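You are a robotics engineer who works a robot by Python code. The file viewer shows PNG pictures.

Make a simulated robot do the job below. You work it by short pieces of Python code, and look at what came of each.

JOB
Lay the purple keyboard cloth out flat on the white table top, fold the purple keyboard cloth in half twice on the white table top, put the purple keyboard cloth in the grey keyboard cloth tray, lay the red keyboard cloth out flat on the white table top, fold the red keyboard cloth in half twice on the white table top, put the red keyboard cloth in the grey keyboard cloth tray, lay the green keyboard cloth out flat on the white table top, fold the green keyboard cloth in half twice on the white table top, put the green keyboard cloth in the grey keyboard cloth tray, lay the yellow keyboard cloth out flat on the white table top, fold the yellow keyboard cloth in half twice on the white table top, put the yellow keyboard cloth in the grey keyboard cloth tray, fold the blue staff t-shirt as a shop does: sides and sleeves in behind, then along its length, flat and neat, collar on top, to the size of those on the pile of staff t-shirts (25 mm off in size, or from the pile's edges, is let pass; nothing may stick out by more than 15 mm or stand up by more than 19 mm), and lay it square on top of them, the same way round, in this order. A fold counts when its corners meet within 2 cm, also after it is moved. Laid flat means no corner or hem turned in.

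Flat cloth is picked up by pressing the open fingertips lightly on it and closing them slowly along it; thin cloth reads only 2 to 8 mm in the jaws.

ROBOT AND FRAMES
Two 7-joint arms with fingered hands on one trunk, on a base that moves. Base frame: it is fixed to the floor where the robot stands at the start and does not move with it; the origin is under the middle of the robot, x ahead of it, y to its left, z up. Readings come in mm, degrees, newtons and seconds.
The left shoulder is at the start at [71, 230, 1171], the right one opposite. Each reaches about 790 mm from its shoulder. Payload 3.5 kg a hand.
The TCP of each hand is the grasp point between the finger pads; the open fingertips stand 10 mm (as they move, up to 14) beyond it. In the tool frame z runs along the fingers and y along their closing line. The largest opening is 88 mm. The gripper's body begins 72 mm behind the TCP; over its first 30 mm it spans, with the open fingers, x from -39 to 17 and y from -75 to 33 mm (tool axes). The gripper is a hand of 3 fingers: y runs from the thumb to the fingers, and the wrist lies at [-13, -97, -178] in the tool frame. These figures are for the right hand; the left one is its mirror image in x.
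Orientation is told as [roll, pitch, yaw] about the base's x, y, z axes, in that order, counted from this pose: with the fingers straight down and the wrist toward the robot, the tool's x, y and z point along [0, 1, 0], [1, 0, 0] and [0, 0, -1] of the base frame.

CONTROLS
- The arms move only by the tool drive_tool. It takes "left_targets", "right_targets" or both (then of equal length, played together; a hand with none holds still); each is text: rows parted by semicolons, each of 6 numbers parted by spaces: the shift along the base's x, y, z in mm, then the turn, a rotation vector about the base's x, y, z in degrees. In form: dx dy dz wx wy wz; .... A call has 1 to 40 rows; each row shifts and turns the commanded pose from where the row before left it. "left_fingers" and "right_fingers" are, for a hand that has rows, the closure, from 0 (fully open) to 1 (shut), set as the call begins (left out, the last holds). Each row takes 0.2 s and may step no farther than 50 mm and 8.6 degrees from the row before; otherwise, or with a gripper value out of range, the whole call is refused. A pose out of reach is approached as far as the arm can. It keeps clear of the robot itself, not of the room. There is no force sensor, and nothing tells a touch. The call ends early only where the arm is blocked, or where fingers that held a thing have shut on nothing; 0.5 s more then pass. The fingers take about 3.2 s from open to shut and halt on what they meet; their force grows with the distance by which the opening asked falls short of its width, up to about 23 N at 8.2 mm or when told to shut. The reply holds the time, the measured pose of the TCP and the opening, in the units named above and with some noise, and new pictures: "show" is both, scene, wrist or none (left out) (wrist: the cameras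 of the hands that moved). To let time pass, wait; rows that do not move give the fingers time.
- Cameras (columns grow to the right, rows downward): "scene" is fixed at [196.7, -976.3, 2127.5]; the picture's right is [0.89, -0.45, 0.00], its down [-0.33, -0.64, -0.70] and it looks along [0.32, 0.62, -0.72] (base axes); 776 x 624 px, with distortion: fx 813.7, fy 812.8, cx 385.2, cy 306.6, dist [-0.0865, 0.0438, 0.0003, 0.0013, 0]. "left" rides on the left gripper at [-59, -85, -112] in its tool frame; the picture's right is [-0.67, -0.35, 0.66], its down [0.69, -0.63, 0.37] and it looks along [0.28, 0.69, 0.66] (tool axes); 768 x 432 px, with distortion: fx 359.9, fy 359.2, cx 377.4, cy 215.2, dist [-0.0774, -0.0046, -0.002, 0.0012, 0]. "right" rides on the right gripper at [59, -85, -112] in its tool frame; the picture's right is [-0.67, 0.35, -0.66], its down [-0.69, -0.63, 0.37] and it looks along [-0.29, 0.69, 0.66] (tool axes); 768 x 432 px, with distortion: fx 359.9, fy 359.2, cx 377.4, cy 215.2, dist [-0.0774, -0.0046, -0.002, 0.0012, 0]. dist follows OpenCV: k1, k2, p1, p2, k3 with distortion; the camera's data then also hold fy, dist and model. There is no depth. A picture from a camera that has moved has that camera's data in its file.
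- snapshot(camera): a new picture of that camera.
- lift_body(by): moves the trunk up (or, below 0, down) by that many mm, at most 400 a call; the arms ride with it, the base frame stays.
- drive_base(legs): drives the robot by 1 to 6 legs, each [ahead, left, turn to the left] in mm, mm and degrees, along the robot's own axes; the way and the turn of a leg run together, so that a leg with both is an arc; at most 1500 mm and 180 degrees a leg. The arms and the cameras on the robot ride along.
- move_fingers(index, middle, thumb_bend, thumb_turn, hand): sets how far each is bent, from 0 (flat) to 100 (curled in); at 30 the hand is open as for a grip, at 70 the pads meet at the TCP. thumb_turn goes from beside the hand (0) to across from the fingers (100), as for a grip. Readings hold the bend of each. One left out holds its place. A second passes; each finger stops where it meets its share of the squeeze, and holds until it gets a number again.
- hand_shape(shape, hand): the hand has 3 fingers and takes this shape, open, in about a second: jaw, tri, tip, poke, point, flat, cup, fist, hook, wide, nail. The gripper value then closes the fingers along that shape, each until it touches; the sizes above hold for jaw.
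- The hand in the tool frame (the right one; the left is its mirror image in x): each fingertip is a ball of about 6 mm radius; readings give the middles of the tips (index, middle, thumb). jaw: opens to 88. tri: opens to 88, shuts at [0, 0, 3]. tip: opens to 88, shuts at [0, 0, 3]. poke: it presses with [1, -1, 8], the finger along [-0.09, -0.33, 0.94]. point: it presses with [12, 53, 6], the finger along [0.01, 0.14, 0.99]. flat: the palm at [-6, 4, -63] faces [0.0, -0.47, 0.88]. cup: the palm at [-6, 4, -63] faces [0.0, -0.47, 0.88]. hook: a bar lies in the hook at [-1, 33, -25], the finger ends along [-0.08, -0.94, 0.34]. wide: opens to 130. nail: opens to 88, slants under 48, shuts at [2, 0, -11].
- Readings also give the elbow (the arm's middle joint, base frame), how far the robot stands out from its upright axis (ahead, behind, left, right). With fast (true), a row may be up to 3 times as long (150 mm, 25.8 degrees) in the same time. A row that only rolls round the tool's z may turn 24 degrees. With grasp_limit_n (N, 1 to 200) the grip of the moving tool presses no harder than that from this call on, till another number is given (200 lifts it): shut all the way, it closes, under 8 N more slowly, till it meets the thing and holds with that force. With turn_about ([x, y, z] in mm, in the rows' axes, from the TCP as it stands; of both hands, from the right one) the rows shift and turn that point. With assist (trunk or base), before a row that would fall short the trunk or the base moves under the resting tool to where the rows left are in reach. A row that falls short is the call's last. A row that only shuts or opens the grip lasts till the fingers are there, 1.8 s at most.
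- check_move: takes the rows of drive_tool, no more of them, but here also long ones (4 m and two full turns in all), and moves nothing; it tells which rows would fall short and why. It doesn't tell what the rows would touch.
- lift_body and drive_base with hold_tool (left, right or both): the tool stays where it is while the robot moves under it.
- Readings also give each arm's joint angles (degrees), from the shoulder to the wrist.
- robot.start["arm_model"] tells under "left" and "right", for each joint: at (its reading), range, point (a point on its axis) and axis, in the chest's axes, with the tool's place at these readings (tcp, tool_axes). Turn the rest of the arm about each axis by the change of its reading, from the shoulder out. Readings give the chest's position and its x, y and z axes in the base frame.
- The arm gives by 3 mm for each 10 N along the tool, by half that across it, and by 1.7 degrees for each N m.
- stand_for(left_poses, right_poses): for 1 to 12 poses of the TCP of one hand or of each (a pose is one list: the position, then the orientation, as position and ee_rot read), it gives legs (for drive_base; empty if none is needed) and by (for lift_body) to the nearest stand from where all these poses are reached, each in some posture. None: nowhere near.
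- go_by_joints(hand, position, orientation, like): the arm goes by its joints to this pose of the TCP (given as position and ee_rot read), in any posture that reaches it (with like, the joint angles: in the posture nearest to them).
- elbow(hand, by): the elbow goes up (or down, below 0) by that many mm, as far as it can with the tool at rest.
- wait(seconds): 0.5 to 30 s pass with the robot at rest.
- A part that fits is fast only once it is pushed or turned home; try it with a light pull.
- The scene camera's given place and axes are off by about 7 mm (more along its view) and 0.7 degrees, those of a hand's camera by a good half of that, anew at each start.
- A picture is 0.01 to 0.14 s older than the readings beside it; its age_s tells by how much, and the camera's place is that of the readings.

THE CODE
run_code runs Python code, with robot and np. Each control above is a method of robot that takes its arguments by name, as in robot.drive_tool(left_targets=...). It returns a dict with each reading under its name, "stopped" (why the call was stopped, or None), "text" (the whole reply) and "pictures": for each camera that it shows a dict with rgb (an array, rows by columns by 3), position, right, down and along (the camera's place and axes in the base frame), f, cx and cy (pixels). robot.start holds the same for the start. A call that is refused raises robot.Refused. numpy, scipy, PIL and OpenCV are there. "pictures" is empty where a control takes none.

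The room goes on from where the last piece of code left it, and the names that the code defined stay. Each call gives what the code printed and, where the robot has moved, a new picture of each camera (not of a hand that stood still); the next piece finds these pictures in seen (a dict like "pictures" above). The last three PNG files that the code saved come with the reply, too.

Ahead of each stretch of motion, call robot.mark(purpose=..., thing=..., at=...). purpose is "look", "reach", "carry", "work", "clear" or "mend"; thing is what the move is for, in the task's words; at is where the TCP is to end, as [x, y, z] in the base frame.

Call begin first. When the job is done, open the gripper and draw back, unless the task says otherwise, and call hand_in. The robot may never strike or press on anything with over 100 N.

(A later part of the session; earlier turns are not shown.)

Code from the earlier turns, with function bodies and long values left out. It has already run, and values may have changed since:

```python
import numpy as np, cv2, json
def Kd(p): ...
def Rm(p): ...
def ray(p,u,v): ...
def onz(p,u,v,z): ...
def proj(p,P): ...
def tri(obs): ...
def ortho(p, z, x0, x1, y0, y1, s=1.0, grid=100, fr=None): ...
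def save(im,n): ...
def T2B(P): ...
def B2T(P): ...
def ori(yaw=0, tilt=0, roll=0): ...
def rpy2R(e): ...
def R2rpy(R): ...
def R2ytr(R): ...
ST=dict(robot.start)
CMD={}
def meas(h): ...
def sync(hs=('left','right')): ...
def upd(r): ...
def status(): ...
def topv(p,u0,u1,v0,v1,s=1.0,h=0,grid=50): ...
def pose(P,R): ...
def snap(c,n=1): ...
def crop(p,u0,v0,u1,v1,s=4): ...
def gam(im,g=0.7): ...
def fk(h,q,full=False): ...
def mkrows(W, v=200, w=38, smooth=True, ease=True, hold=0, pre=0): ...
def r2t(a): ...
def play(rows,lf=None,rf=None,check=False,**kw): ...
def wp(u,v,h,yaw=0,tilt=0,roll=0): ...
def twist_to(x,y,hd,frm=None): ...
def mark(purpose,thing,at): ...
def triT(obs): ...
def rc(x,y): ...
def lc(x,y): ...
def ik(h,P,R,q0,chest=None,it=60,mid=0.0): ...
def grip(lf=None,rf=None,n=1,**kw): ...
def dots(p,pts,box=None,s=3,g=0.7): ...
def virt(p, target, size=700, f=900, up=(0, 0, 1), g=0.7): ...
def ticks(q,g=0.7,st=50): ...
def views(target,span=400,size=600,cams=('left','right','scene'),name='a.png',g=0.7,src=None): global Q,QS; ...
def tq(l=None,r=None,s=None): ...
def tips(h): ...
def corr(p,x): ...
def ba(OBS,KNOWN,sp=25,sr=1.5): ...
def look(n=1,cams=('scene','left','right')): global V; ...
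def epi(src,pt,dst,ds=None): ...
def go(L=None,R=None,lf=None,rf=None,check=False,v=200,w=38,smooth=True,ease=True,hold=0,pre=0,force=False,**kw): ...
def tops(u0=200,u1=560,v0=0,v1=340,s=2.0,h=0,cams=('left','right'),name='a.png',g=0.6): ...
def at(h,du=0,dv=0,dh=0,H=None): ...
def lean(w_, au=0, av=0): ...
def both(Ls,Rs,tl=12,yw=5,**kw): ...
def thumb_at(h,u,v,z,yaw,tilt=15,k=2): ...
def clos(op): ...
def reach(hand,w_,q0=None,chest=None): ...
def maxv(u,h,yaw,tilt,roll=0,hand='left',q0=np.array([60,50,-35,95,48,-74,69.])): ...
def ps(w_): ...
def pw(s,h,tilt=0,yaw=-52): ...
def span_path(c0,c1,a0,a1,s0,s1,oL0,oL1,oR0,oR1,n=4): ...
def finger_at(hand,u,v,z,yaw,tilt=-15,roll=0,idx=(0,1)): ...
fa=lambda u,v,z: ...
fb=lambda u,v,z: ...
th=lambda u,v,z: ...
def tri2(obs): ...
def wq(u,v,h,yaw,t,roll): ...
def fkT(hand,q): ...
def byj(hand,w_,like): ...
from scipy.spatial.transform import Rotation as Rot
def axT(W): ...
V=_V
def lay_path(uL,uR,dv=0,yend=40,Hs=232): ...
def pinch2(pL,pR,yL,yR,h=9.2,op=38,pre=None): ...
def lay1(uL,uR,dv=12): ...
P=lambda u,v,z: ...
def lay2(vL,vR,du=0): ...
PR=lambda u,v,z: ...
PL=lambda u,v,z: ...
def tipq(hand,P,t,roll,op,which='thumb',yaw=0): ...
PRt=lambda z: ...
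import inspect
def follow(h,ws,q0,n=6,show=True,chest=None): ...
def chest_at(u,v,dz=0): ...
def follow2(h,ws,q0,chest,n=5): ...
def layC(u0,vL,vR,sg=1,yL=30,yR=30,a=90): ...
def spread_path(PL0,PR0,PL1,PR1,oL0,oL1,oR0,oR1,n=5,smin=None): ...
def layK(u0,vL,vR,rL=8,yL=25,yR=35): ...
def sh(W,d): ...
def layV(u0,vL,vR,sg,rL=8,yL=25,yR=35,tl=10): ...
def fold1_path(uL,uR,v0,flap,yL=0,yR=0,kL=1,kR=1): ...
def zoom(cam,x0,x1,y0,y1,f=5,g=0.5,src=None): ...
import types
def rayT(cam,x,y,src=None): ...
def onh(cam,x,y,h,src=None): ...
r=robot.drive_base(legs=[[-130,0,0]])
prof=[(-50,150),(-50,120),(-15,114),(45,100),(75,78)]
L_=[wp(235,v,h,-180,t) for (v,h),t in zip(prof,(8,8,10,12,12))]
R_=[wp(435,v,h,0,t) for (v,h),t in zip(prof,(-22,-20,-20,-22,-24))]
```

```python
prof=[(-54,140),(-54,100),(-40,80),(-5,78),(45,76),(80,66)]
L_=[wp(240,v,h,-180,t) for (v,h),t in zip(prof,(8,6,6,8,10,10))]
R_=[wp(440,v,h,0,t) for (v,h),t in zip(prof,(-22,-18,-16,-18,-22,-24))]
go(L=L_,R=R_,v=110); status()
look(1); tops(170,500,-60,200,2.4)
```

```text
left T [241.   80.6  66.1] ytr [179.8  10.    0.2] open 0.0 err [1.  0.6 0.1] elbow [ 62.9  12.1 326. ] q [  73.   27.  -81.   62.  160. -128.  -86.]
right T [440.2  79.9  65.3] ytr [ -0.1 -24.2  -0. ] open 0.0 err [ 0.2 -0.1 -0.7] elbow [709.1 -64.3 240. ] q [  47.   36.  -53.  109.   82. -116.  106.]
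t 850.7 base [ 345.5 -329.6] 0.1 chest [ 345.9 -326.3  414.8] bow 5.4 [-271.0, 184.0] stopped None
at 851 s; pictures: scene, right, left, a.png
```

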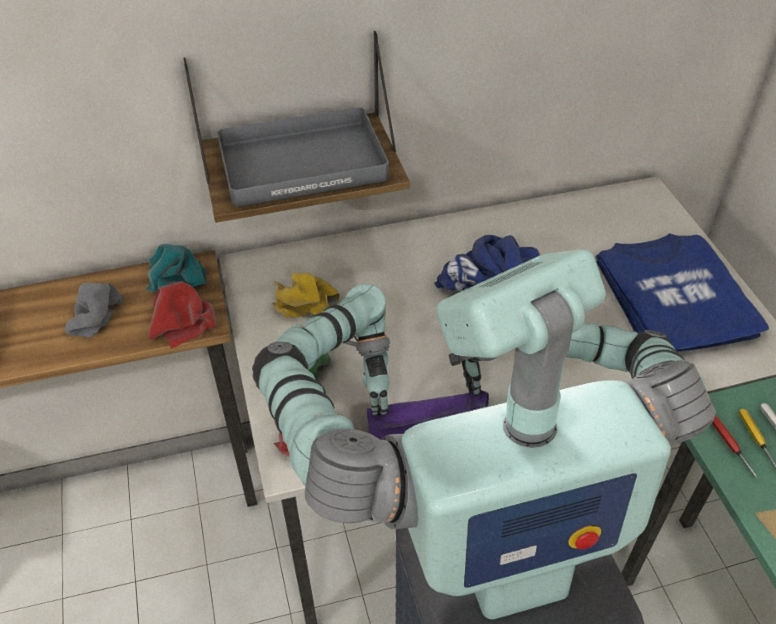

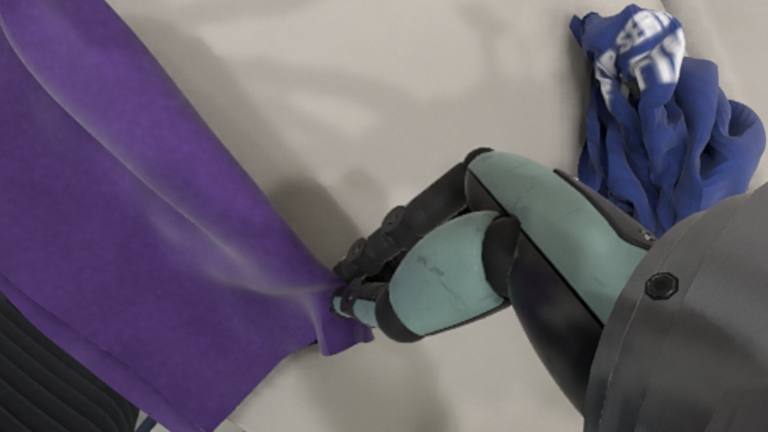

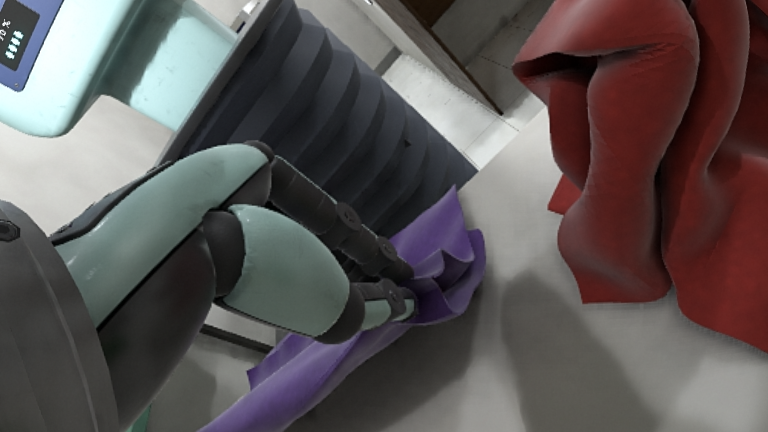

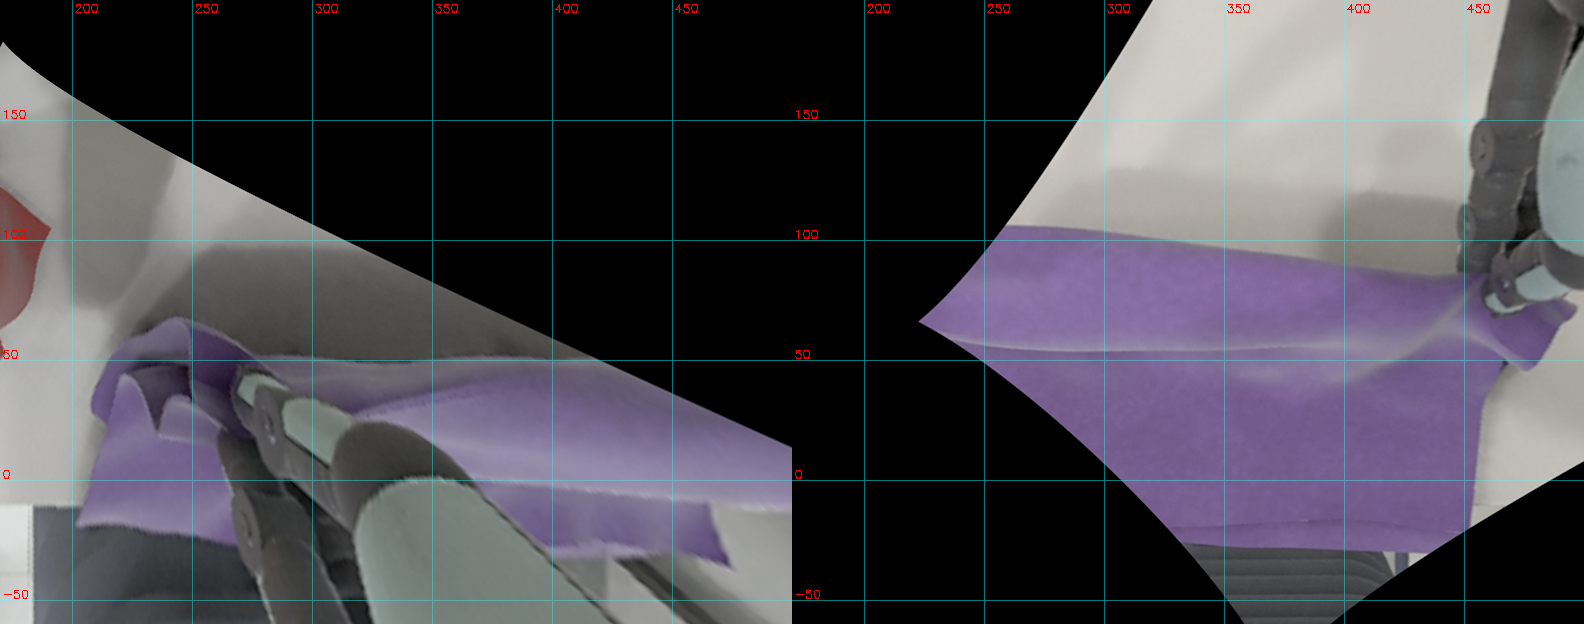

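```python
look(4)
save(np.hstack([zoom('left',370,510,165,335,6),zoom('scene',355,425,390,475,12)]),'a.png')
```

```text
at 851 s; pictures: a.png
```

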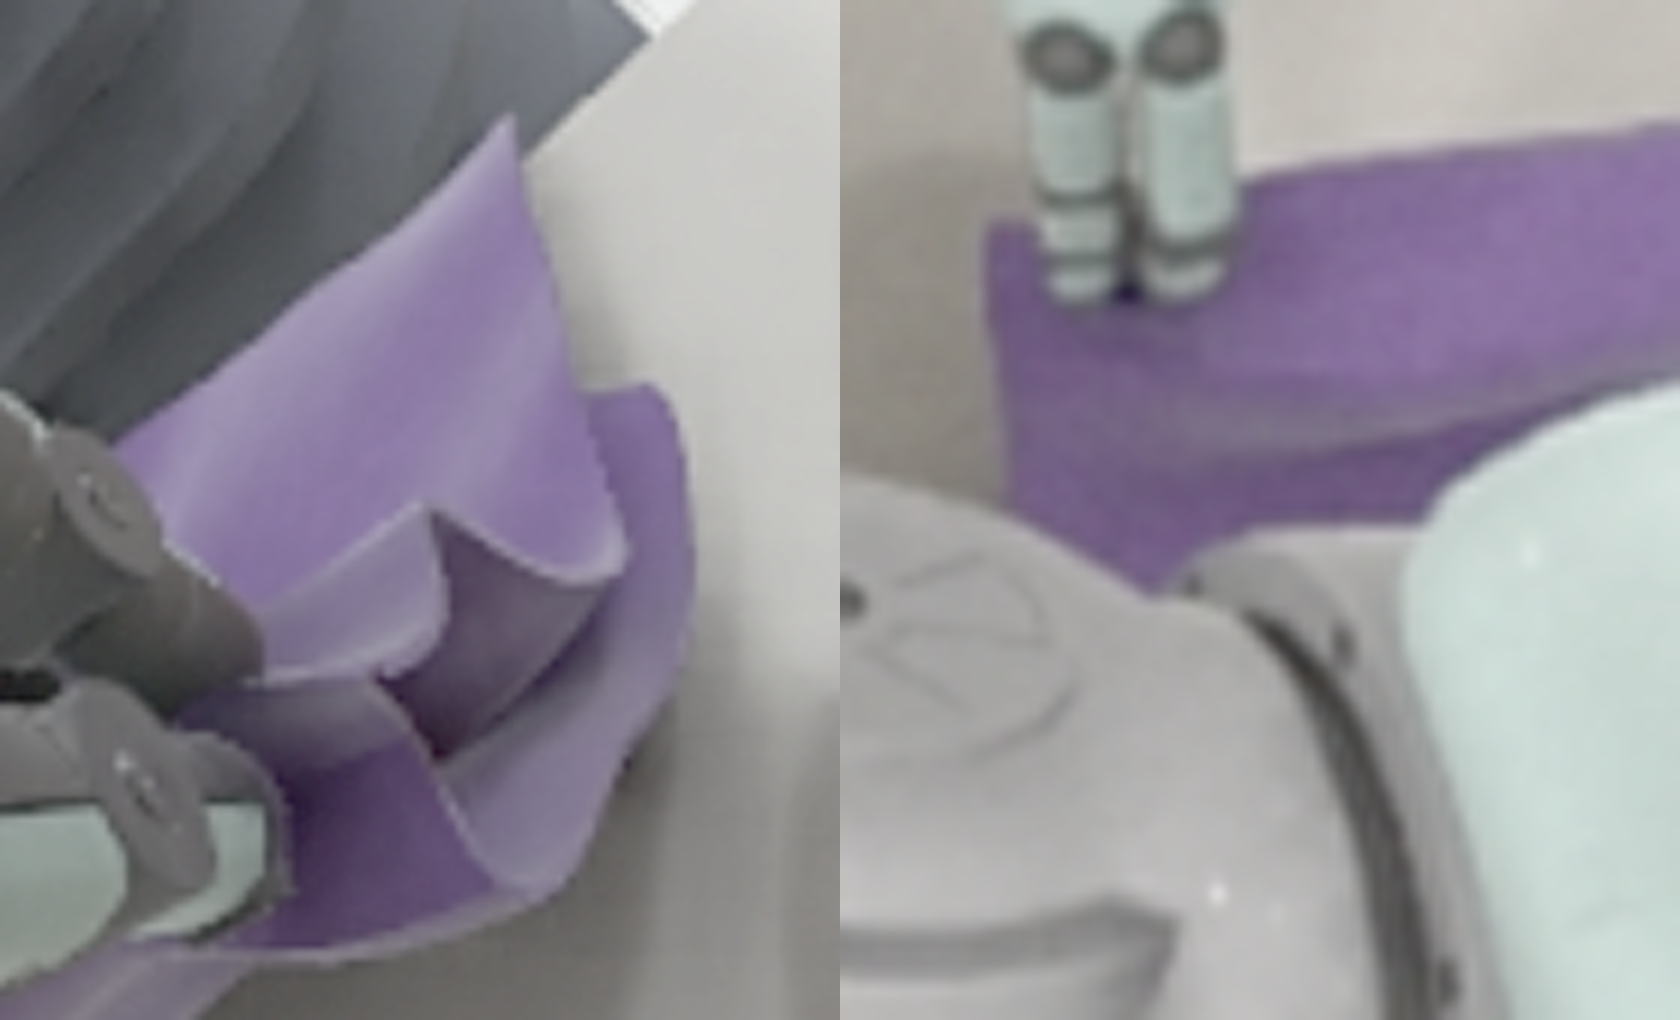

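```python
mark('mend','purple keyboard cloth',(240,-55,185))
prof=[(35,60),(-10,58),(-52,66),(-62,110),(-58,185)]
L_=[wp(240,v,h,-180,t) for (v,h),t in zip(prof,(10,8,4,0,-8))]
R_=[wp(440,v,h,0,t) for (v,h),t in zip(prof,(-24,-22,-20,-20,-22))]
go(L=L_,R=R_,v=100,hold=2); status()
look(2); save(np.hstack([zoom('left',380,640,200,432,4),zoom('right',0,390,0,402,2.308)[:928]]),'a.png')
```

```text
left T [241.2 -56.9 185.3] ytr [179.9  -7.5   0.1] open 0.0 err [1.2 1.1 0.3] elbow [-31.7  -4.6 397. ] q [  78.   49.  -74.  125.  144. -104.  -57.]
right T [440.2 -55.9 185.5] ytr [ -0.4 -21.9  -0.2] open 0.0 err [0.2 2.1 0.5] elbow [507.9 -83.9 670. ] q [ 150.   22. -142.  144.   59.  -25.  163.]
t 855.1 base [ 345.5 -329.6] 0.1 chest [ 345.4 -326.7  415.3] bow 5.4 [-271.0, 184.0] stopped None
at 856 s; pictures: scene, right, left, a.png
```

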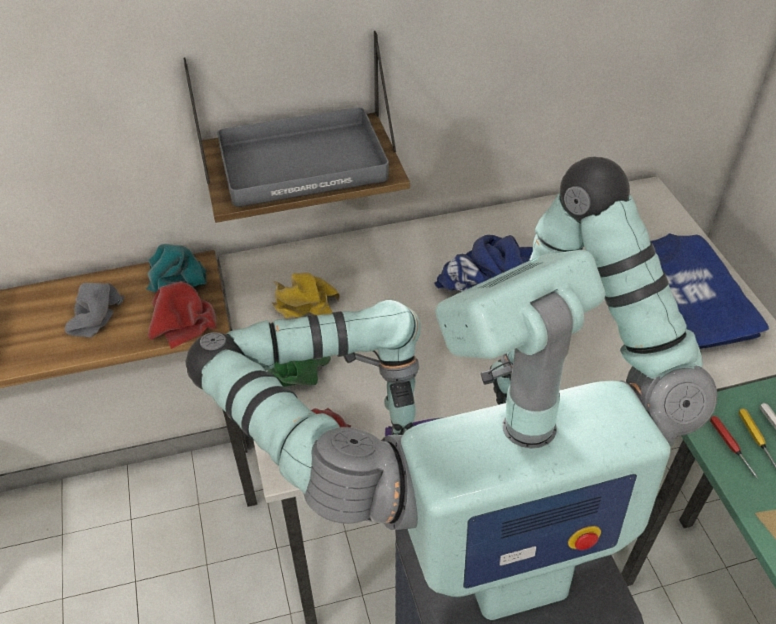

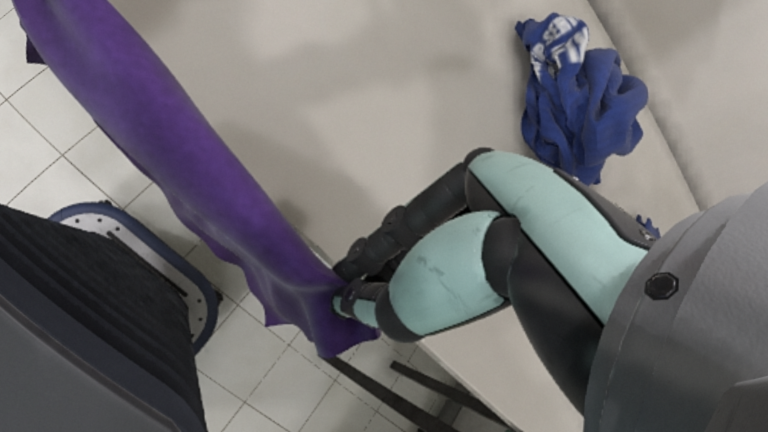

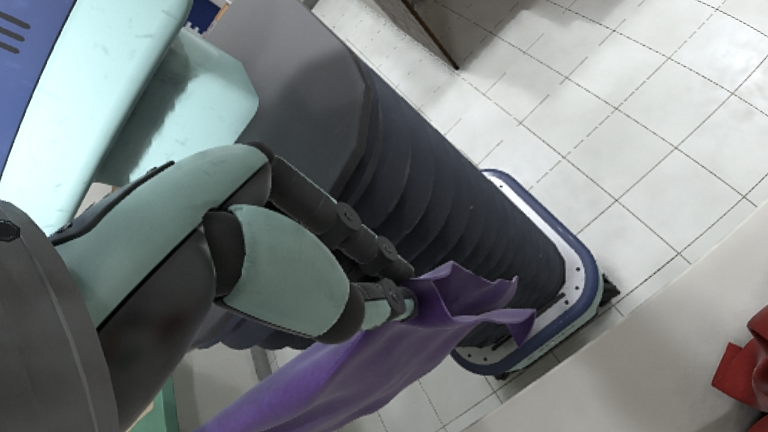

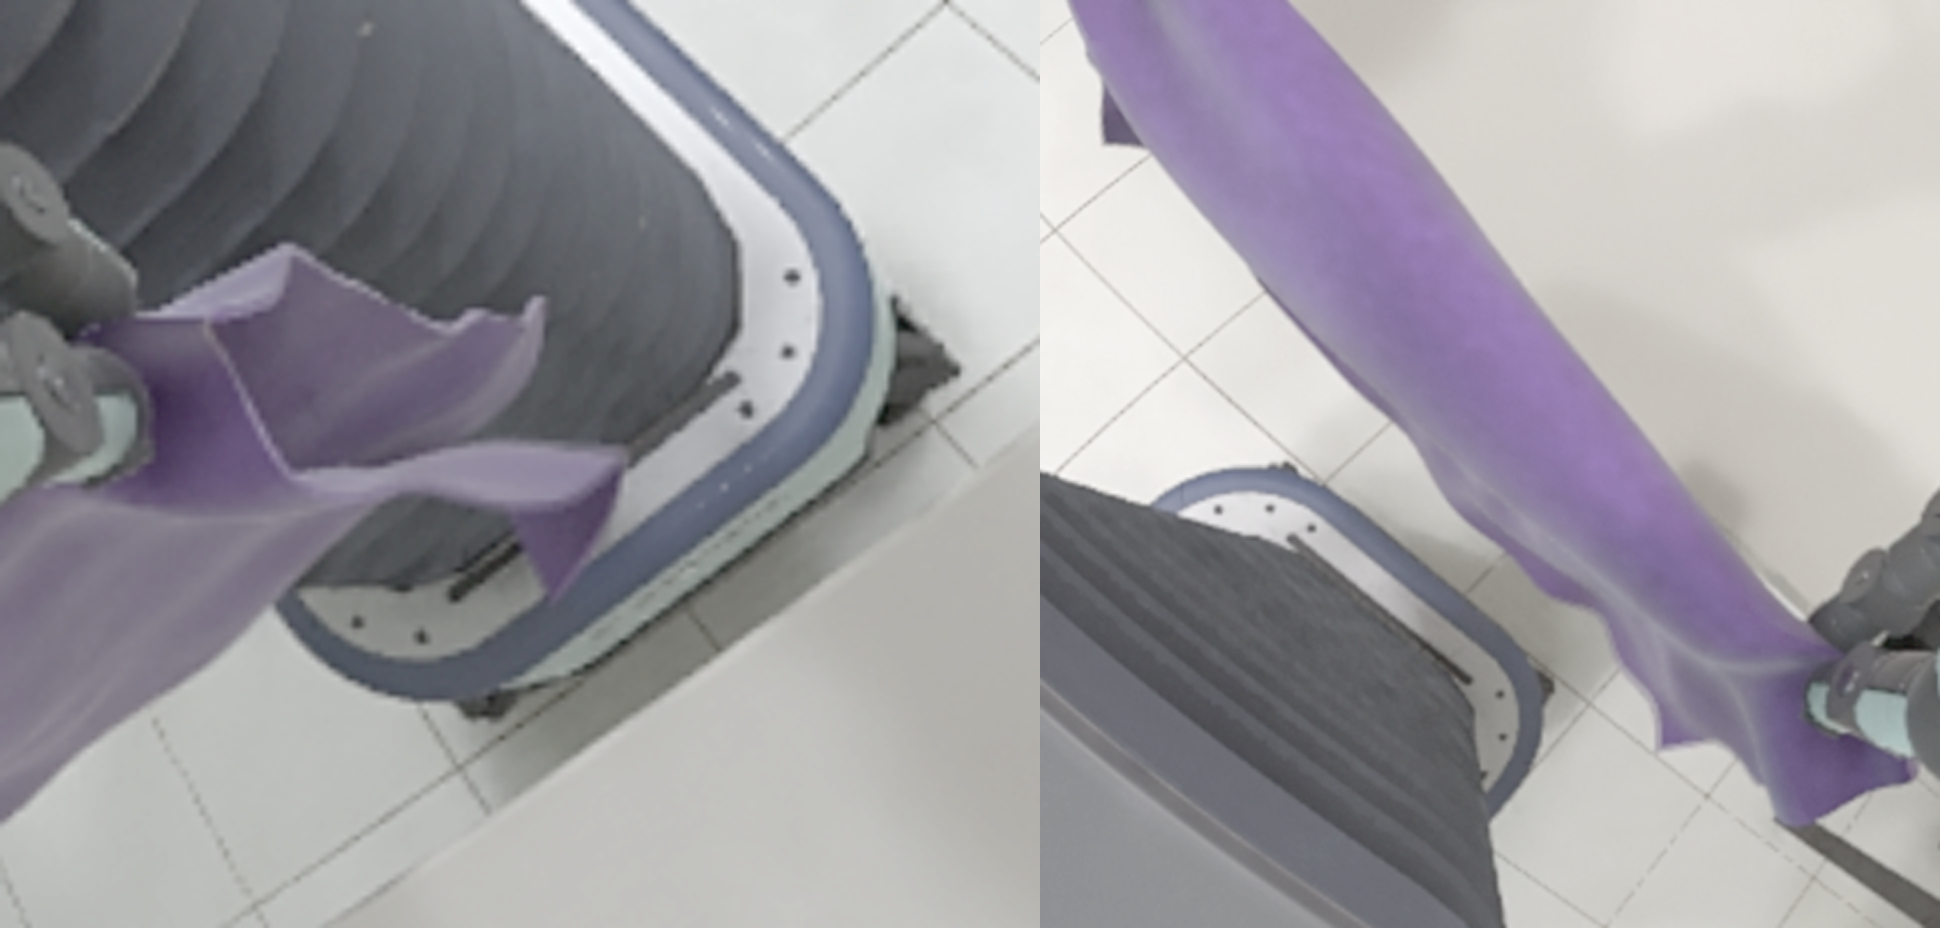

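```python
def rows_from(h,W):
    p,R_=CMD[h]; out=[]
    for P_,Rn in W:
        out.append(np.r_[P_-p,np.degrees(Rot.from_matrix(Rn@R_.T).as_rotvec())]); p,R_=P_,Rn
    return np.array(out)
prof=[(-45,184,-10,-19),(-22,182,-13,-14),(12,180,-16,-8),(55,177,-19,-1),(102,174,-21,6),(150,171,-23,12),(194,164,-25,16),(136,118,-26,19),(82,66,-28,23),(54,38,-29,26),(42,25,-30,28)]
Ls=[wp(243,v,h,-180,a) for v,h,a,b in prof]; Rs=[wp(443,v,h,0,b) for v,h,a,b in prof]
rows={'left':rows_from('left',Ls),'right':rows_from('right',Rs)}
r=robot.check_move(left_targets=r2t(rows['left']),right_targets=r2t(rows['right'])); print(r['text'][:900])
follow('right',Rs,np.array(ST['right_joint angles']),n=2);
```

```text
every row is in reach
left fingertips at the last pose, as now bent (base frame): [[599.0, -163.0, 802.0], [613.0, -165.0, 801.0], [607.0, -155.0, 807.0]]
right fingertips at the last pose, as now bent (base frame): [[795.0, -202.0, 802.0], [810.0, -205.0, 801.0], [800.0, -212.0, 799.0]]
[ 148.   22. -142.  142.   56.  -29.  167.] 14.0
[ 146.   23. -142.  142.   54.  -36.  170.] 2.7
[ 142.   25. -142.  140.   54.  -44.  170.] 0.5
[ 137.   27. -141.  135.   53.  -52.  170.] 0.4
[ 132.   28. -141.  129.   51.  -59.  170.] 0.4
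[ 128.   28. -142.  122.   48.  -62.  170.] 0.4
[ 124.   27. -142.  114.   44.  -61.  169.] 0.0
[ 105.   34. -128.  122.   46.  -91.  170.] 0.5
[  80.   36. -117.  124.   39. -116.  170.] 0.4
[  68.   35. -114.  122.   33. -125.  170.] 0.4
[  62.   34. -114.  120.   28. -128.  170.] 0.4
at 857 s; pictures: scene
```

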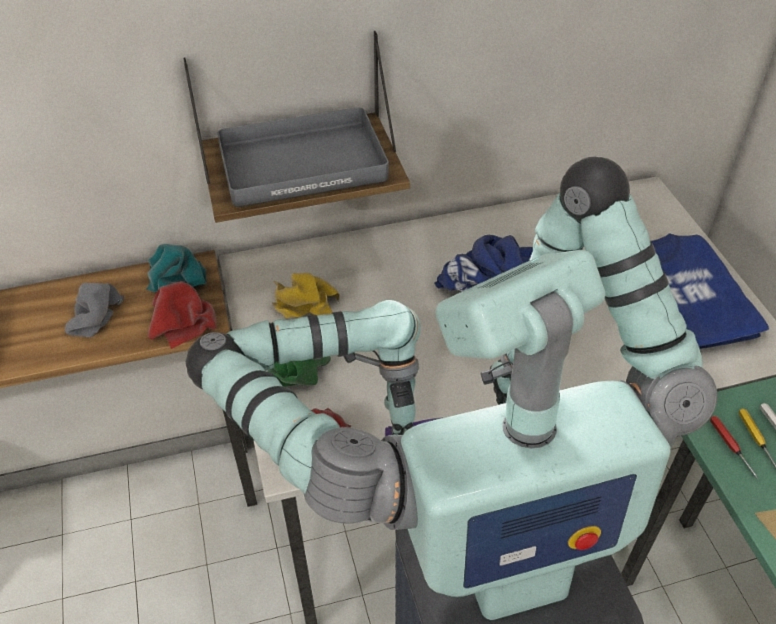

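```python
mark('carry','purple keyboard cloth',(243,40,180))
go(L=[wp(243,40,180,-180,-18)],R=[wp(443,40,180,0,-8)],v=120)
r=robot.elbow(hand='right',by=-330); upd(r); print(r['stopped']); status()
prof=[(54,179,-19,-4),(90,176,-21,2),(140,173,-23,9),(188,165,-25,15),(130,118,-26,19),(76,66,-28,23),(48,38,-29,26),(36,25,-30,28)]
Ls=[wp(243,v,h,-180,a) for v,h,a,b in prof]; Rs=[wp(443,v,h,0,b) for v,h,a,b in prof]
rows={'left':rows_from('left',Ls),'right':rows_from('right',Rs)}
r=robot.check_move(left_targets=r2t(rows['left']),right_targets=r2t(rows['right'])); print(r['text'][:300])
follow('right',Rs,np.array(ST['right_joint angles']),n=2);follow('left',Ls,np.array(ST['left_joint angles']),n=2);
```

```text
None
left T [243.9  40.4 180.2] ytr [179.8 -17.9   0.2] open 0.0 err [0.9 0.4 0.2] elbow [-21.8   1.6 400. ] q [  80.   47.  -73.  112.  138. -109.  -65.]
right T [441.7  40.3 180.7] ytr [ 0.1 -8.2  0.2] open 0.0 err [-1.3  0.3  0.7] elbow [734.  -36.7 305. ] q [  58.   44.  -56.  136.   93. -134.  136.]
t 860.3 base [ 345.5 -329.6] 0.1 chest [ 345.8 -326.9  415.2] bow 5.4 [-271.0, 184.0] stopped None
every row is in reach
left fingertips at the last pose, as now bent (base frame): [[598.0, -169.0, 802.0], [612.0, -170.0, 801.0], [606.0, -161.0, 807.0]]
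right fingertips at the last pose, as now bent (base frame): [[794.0, -208.0, 802.0], [808.0, -211.0, 801.0], [799.0, -218.0, 799.0]]
[  56.   44.  -56.  135.   86. -133.  133.] 0.4
[  53.   42.  -54.  131.   73. -127.  123.] 0.1
[  52.   41.  -54.  124.   58. -116.  113.] 0.0
[  54.   41.  -56.  116.   46. -103.  106.] 0.0
[  44.   41.  -63.  123.   31. -106.  113.] 0.0
[  36.   40.  -73.  125.   13. -106.  120.] 0.0
[  31.   39.  -79.  123.    2. -106.  125.] 0.0
[  30.   38.  -81.  121.   -3. -105.  127.] 0.4
[  80.   46.  -72.  109.  137. -110.  -66.] 0.1
[  80.   44.  -72.  102.  135. -112.  -71.] 0.0
[  80.   41.  -71.   90.  134. -114.  -77.] 0.0
[  80.   36.  -69.   77.  130. -116.  -85.] 0.0
[  73.   39.  -71.   93.  121. -108.  -78.] 0.0
[  65.   40.  -74.  104.  109. -103.  -73.] 0.0
[  60.   40.  -76.  107.  101. -100.  -70.] 0.0
[ 58.  39. -77. 109.  97. -99. -69.] 0.2
at 861 s; pictures: scene, right, left
```

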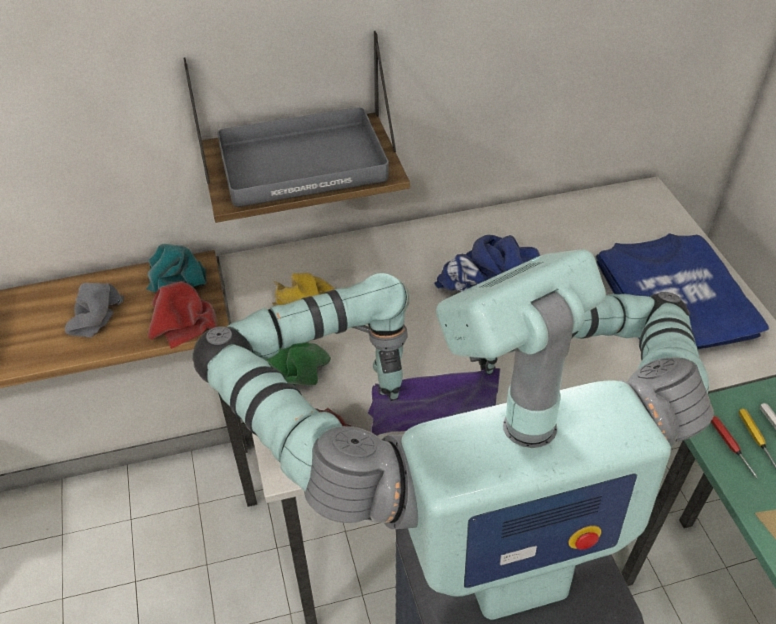

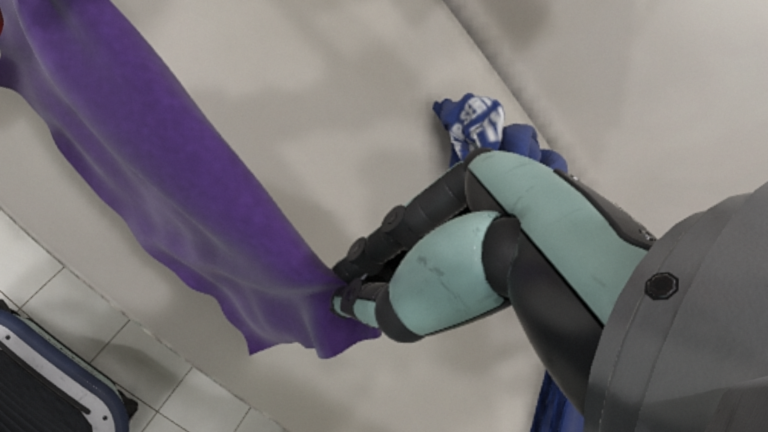

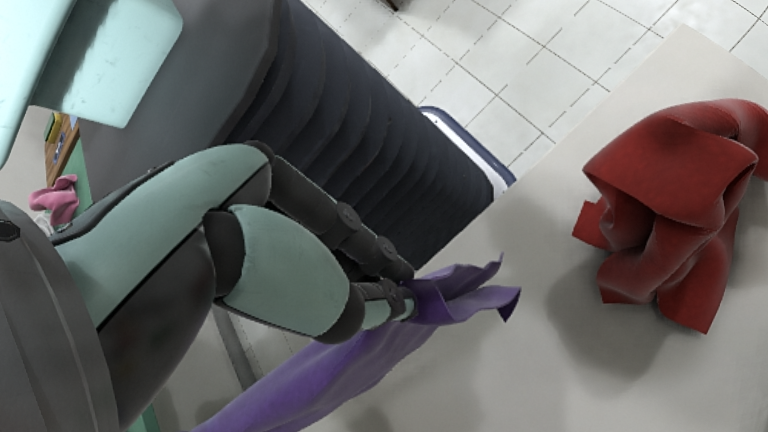

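```python
mark('work','purple keyboard cloth',Ls[-1])
rows={'left':np.vstack([rows_from('left',Ls),np.zeros((1,6))]),'right':np.vstack([rows_from('right',Rs),np.zeros((1,6))])}
t0=ST['time']; play(rows); print(ST['time']-t0); status()
look(2); tops(170,510,0,240,2.6)
```

```text
2.5
left T [243.9  36.3  24.9] ytr [179.9 -29.8   0.2] open 0.0 err [ 0.9  0.3 -0.1] elbow [-18.7 -32.5 286. ] q [ 59.  40. -77. 109.  98. -99. -69.]
right T [441.8  34.8  25. ] ytr [-0.1 28.2  0.4] open 0.0 err [-1.2 -1.2  0. ] elbow [ 737.7 -152.4  186. ] q [  30.   38.  -82.  122.   -4. -106.  128.]
t 862.8 base [ 345.5 -329.6] 0.1 chest [ 345.7 -327.6  414.6] bow 5.3 [-271.0, 184.0] stopped None
at 863 s; pictures: scene, right, left, a.png
```

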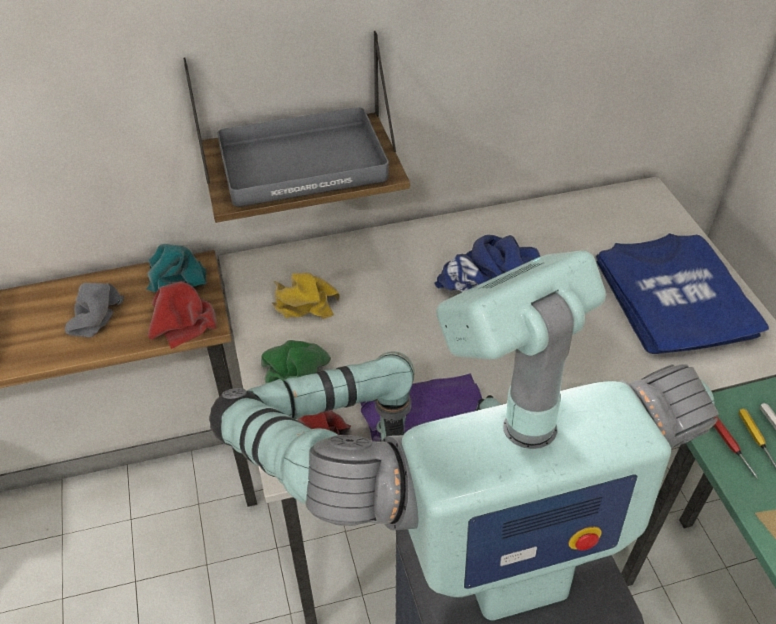

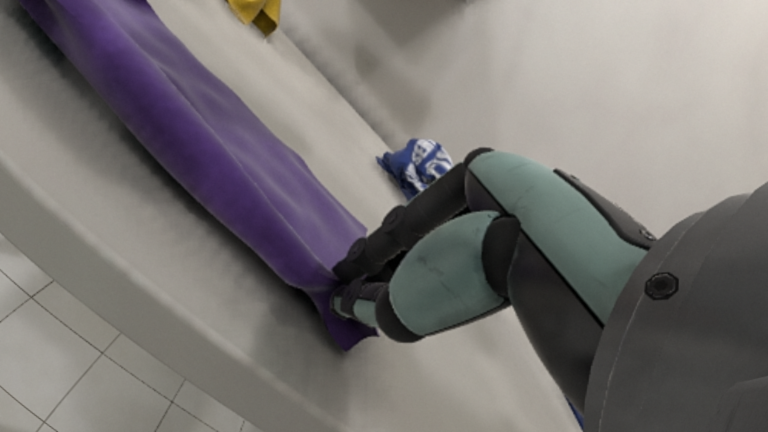

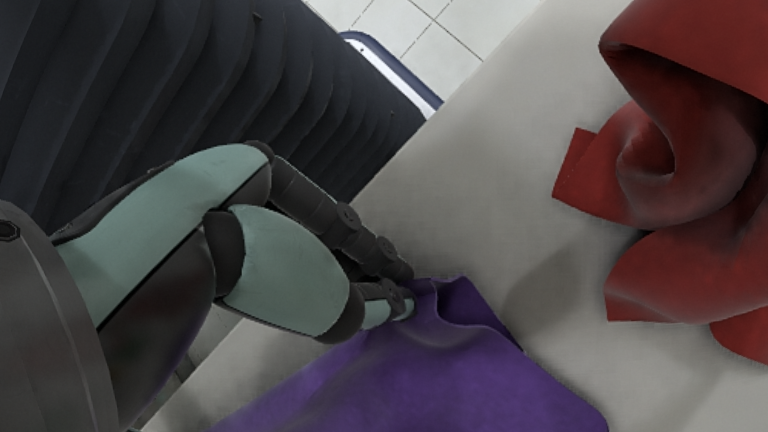

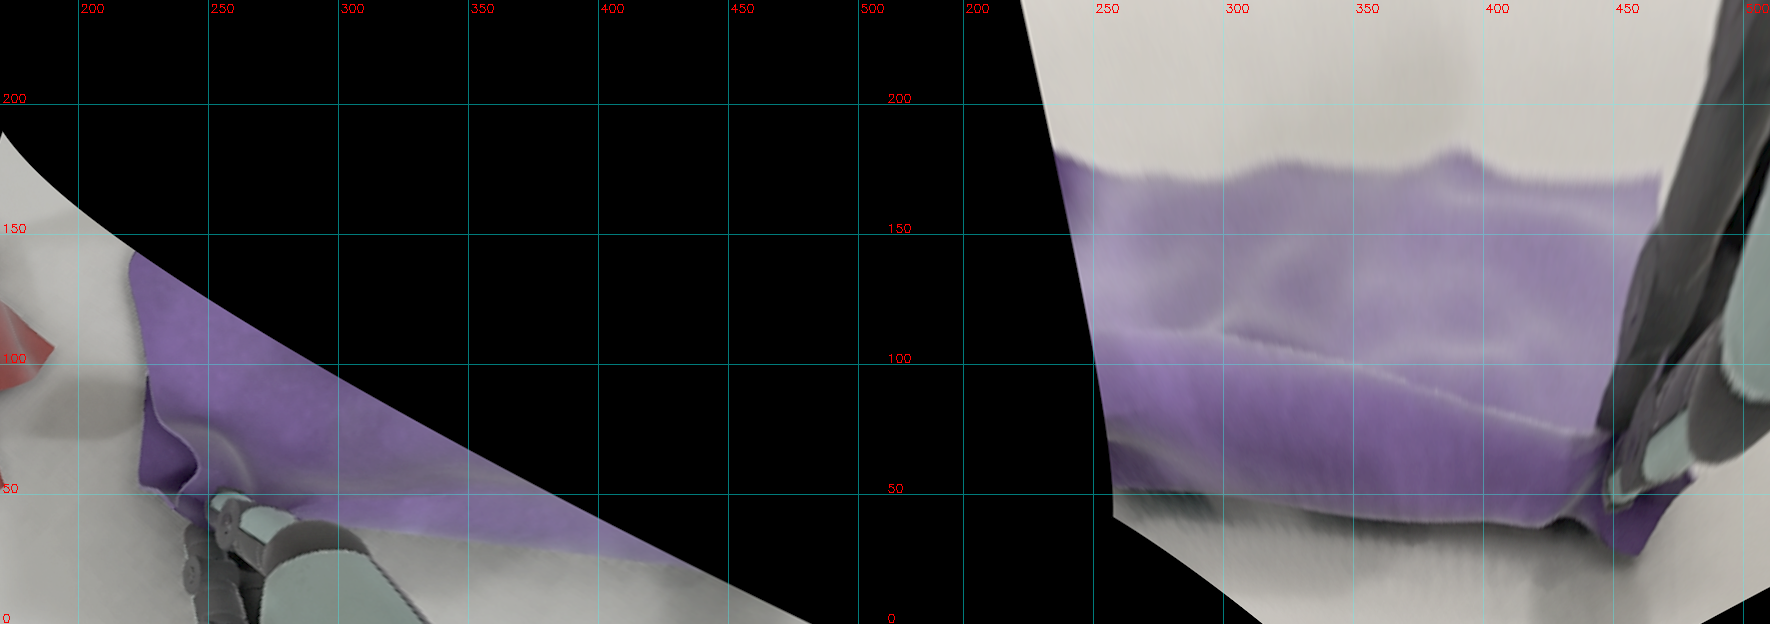

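```python
look(6)
save(np.hstack([zoom('scene',345,505,360,450,7,0.6)]),'a.png'); save(zoom('right',120,400,0,260,4,0.55),'b.png')
```

```text
at 863 s; pictures: a.png, b.png
```

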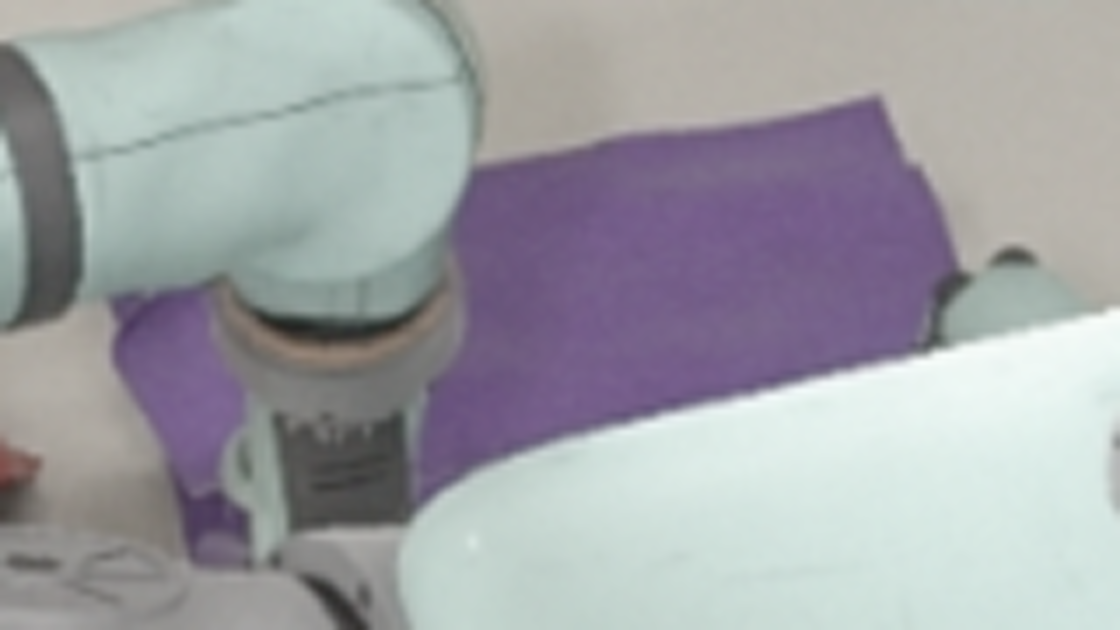

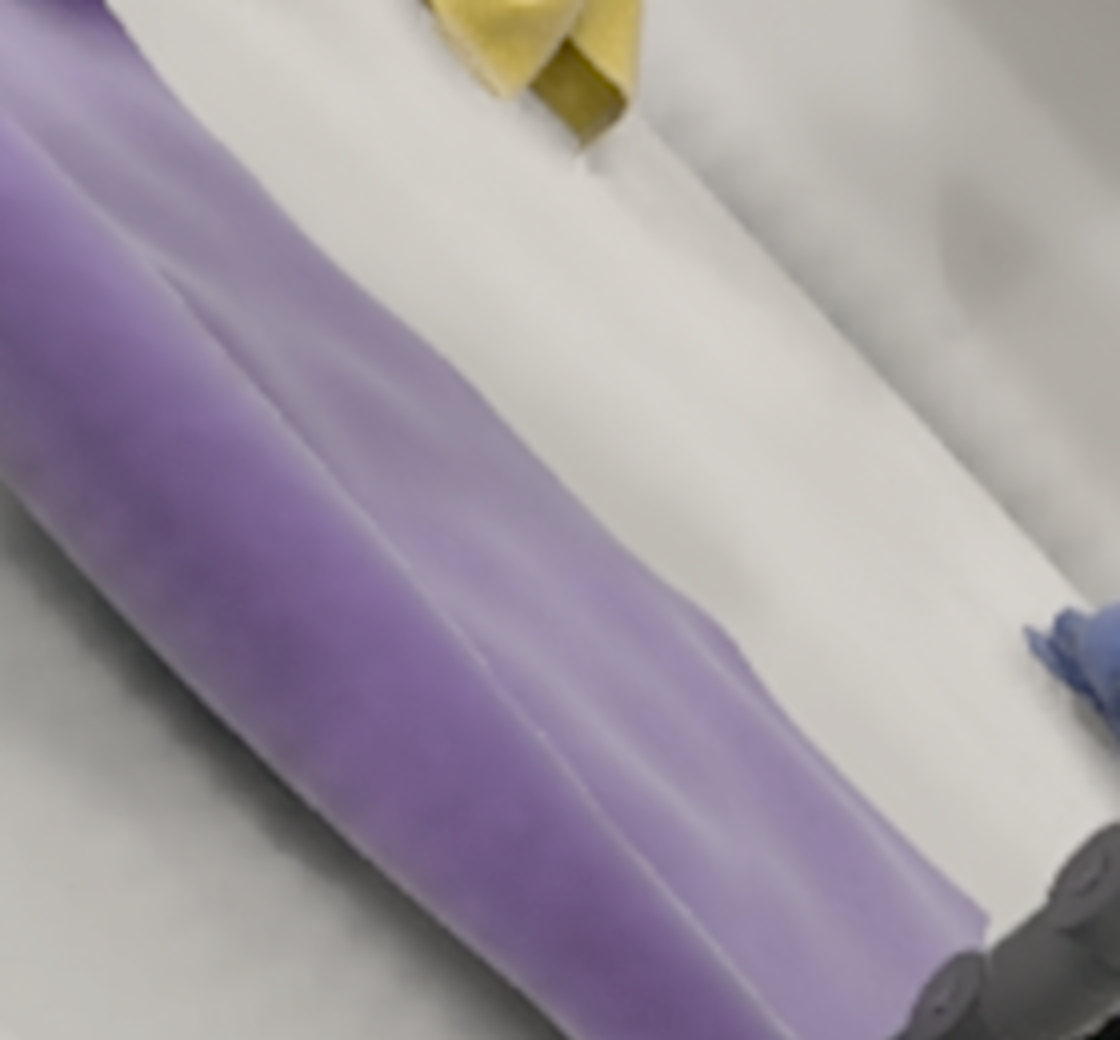

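```python
mark('clear','purple keyboard cloth',(243,8,61))
go(L=[at('left',1,0,0)],R=[at('right',-1,0,0)],lf=clos(26),rf=clos(26),hold=4)
go(L=[wp(243,19,35,-180,-30),wp(243,9,60,-180,-26)],R=[wp(443,19,35,0,28),wp(443,9,60,0,24)],v=90)
look(1); save(np.hstack([V['left']['rgb'],V['right']['rgb']]),'a.png')
```

```text
at 865 s; pictures: scene, right, left, a.png
```

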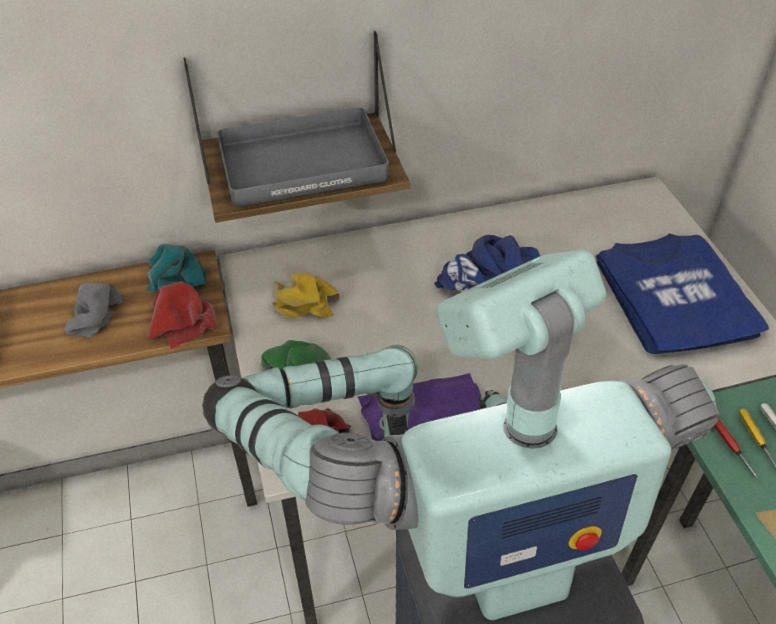

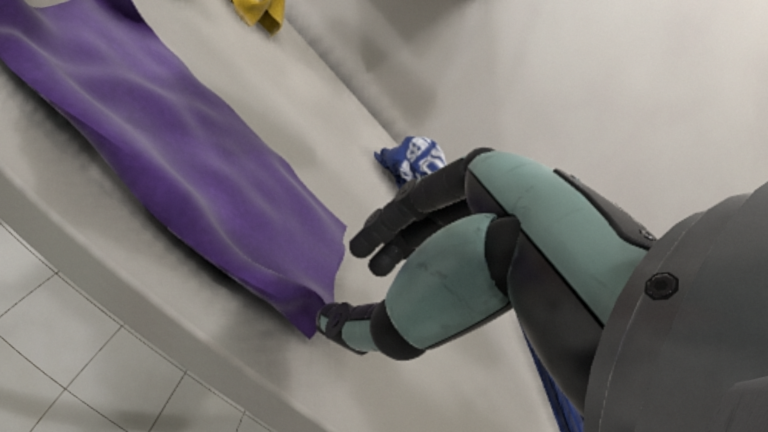

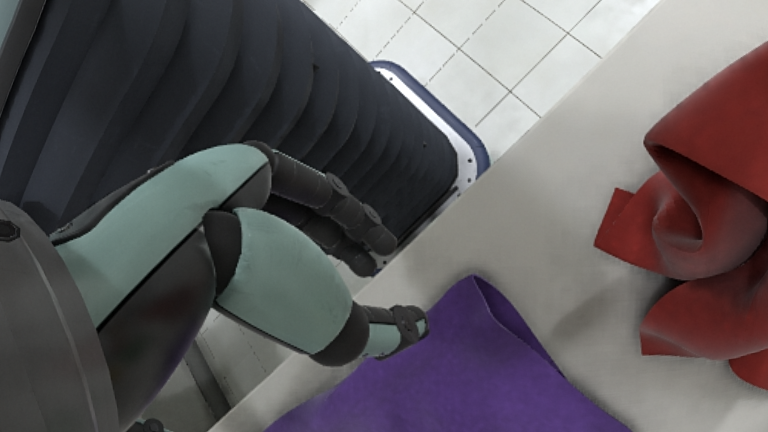

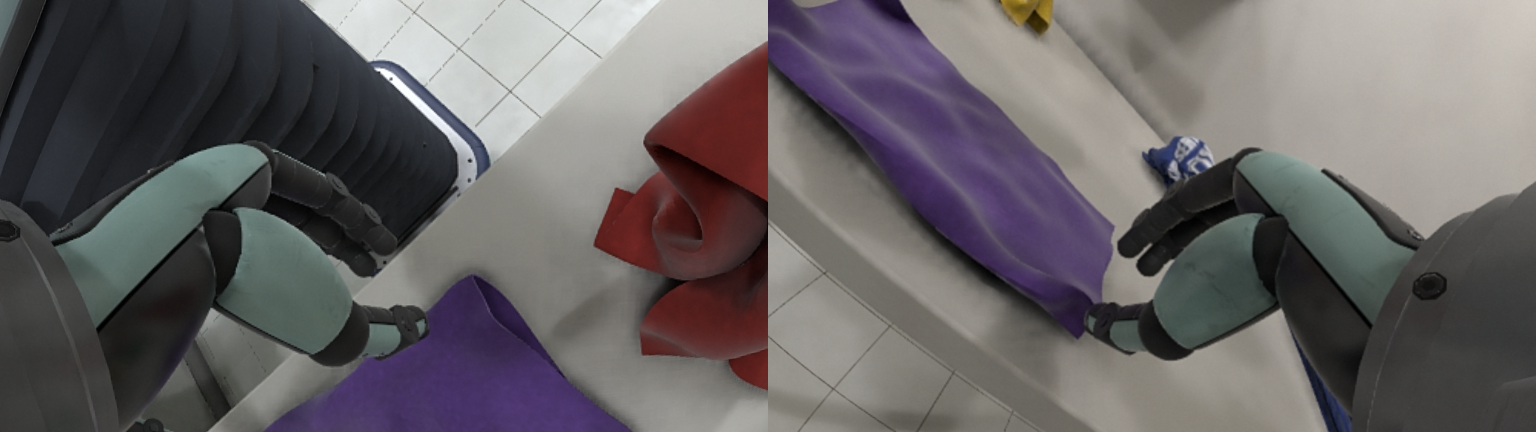

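```python
mark('reach','purple keyboard cloth',(262,170,110))
go(L=[wp(250,70,105,-150,-14),wp(262,170,110,-95,0)],R=[wp(435,70,105,35,12),wp(425,170,110,85,0)],lf=clos(44),rf=clos(44),v=160,w=42)
look(3); tops(180,500,0,220,2.8,h=3)
```

```text
at 869 s; pictures: scene, right, left, a.png
```

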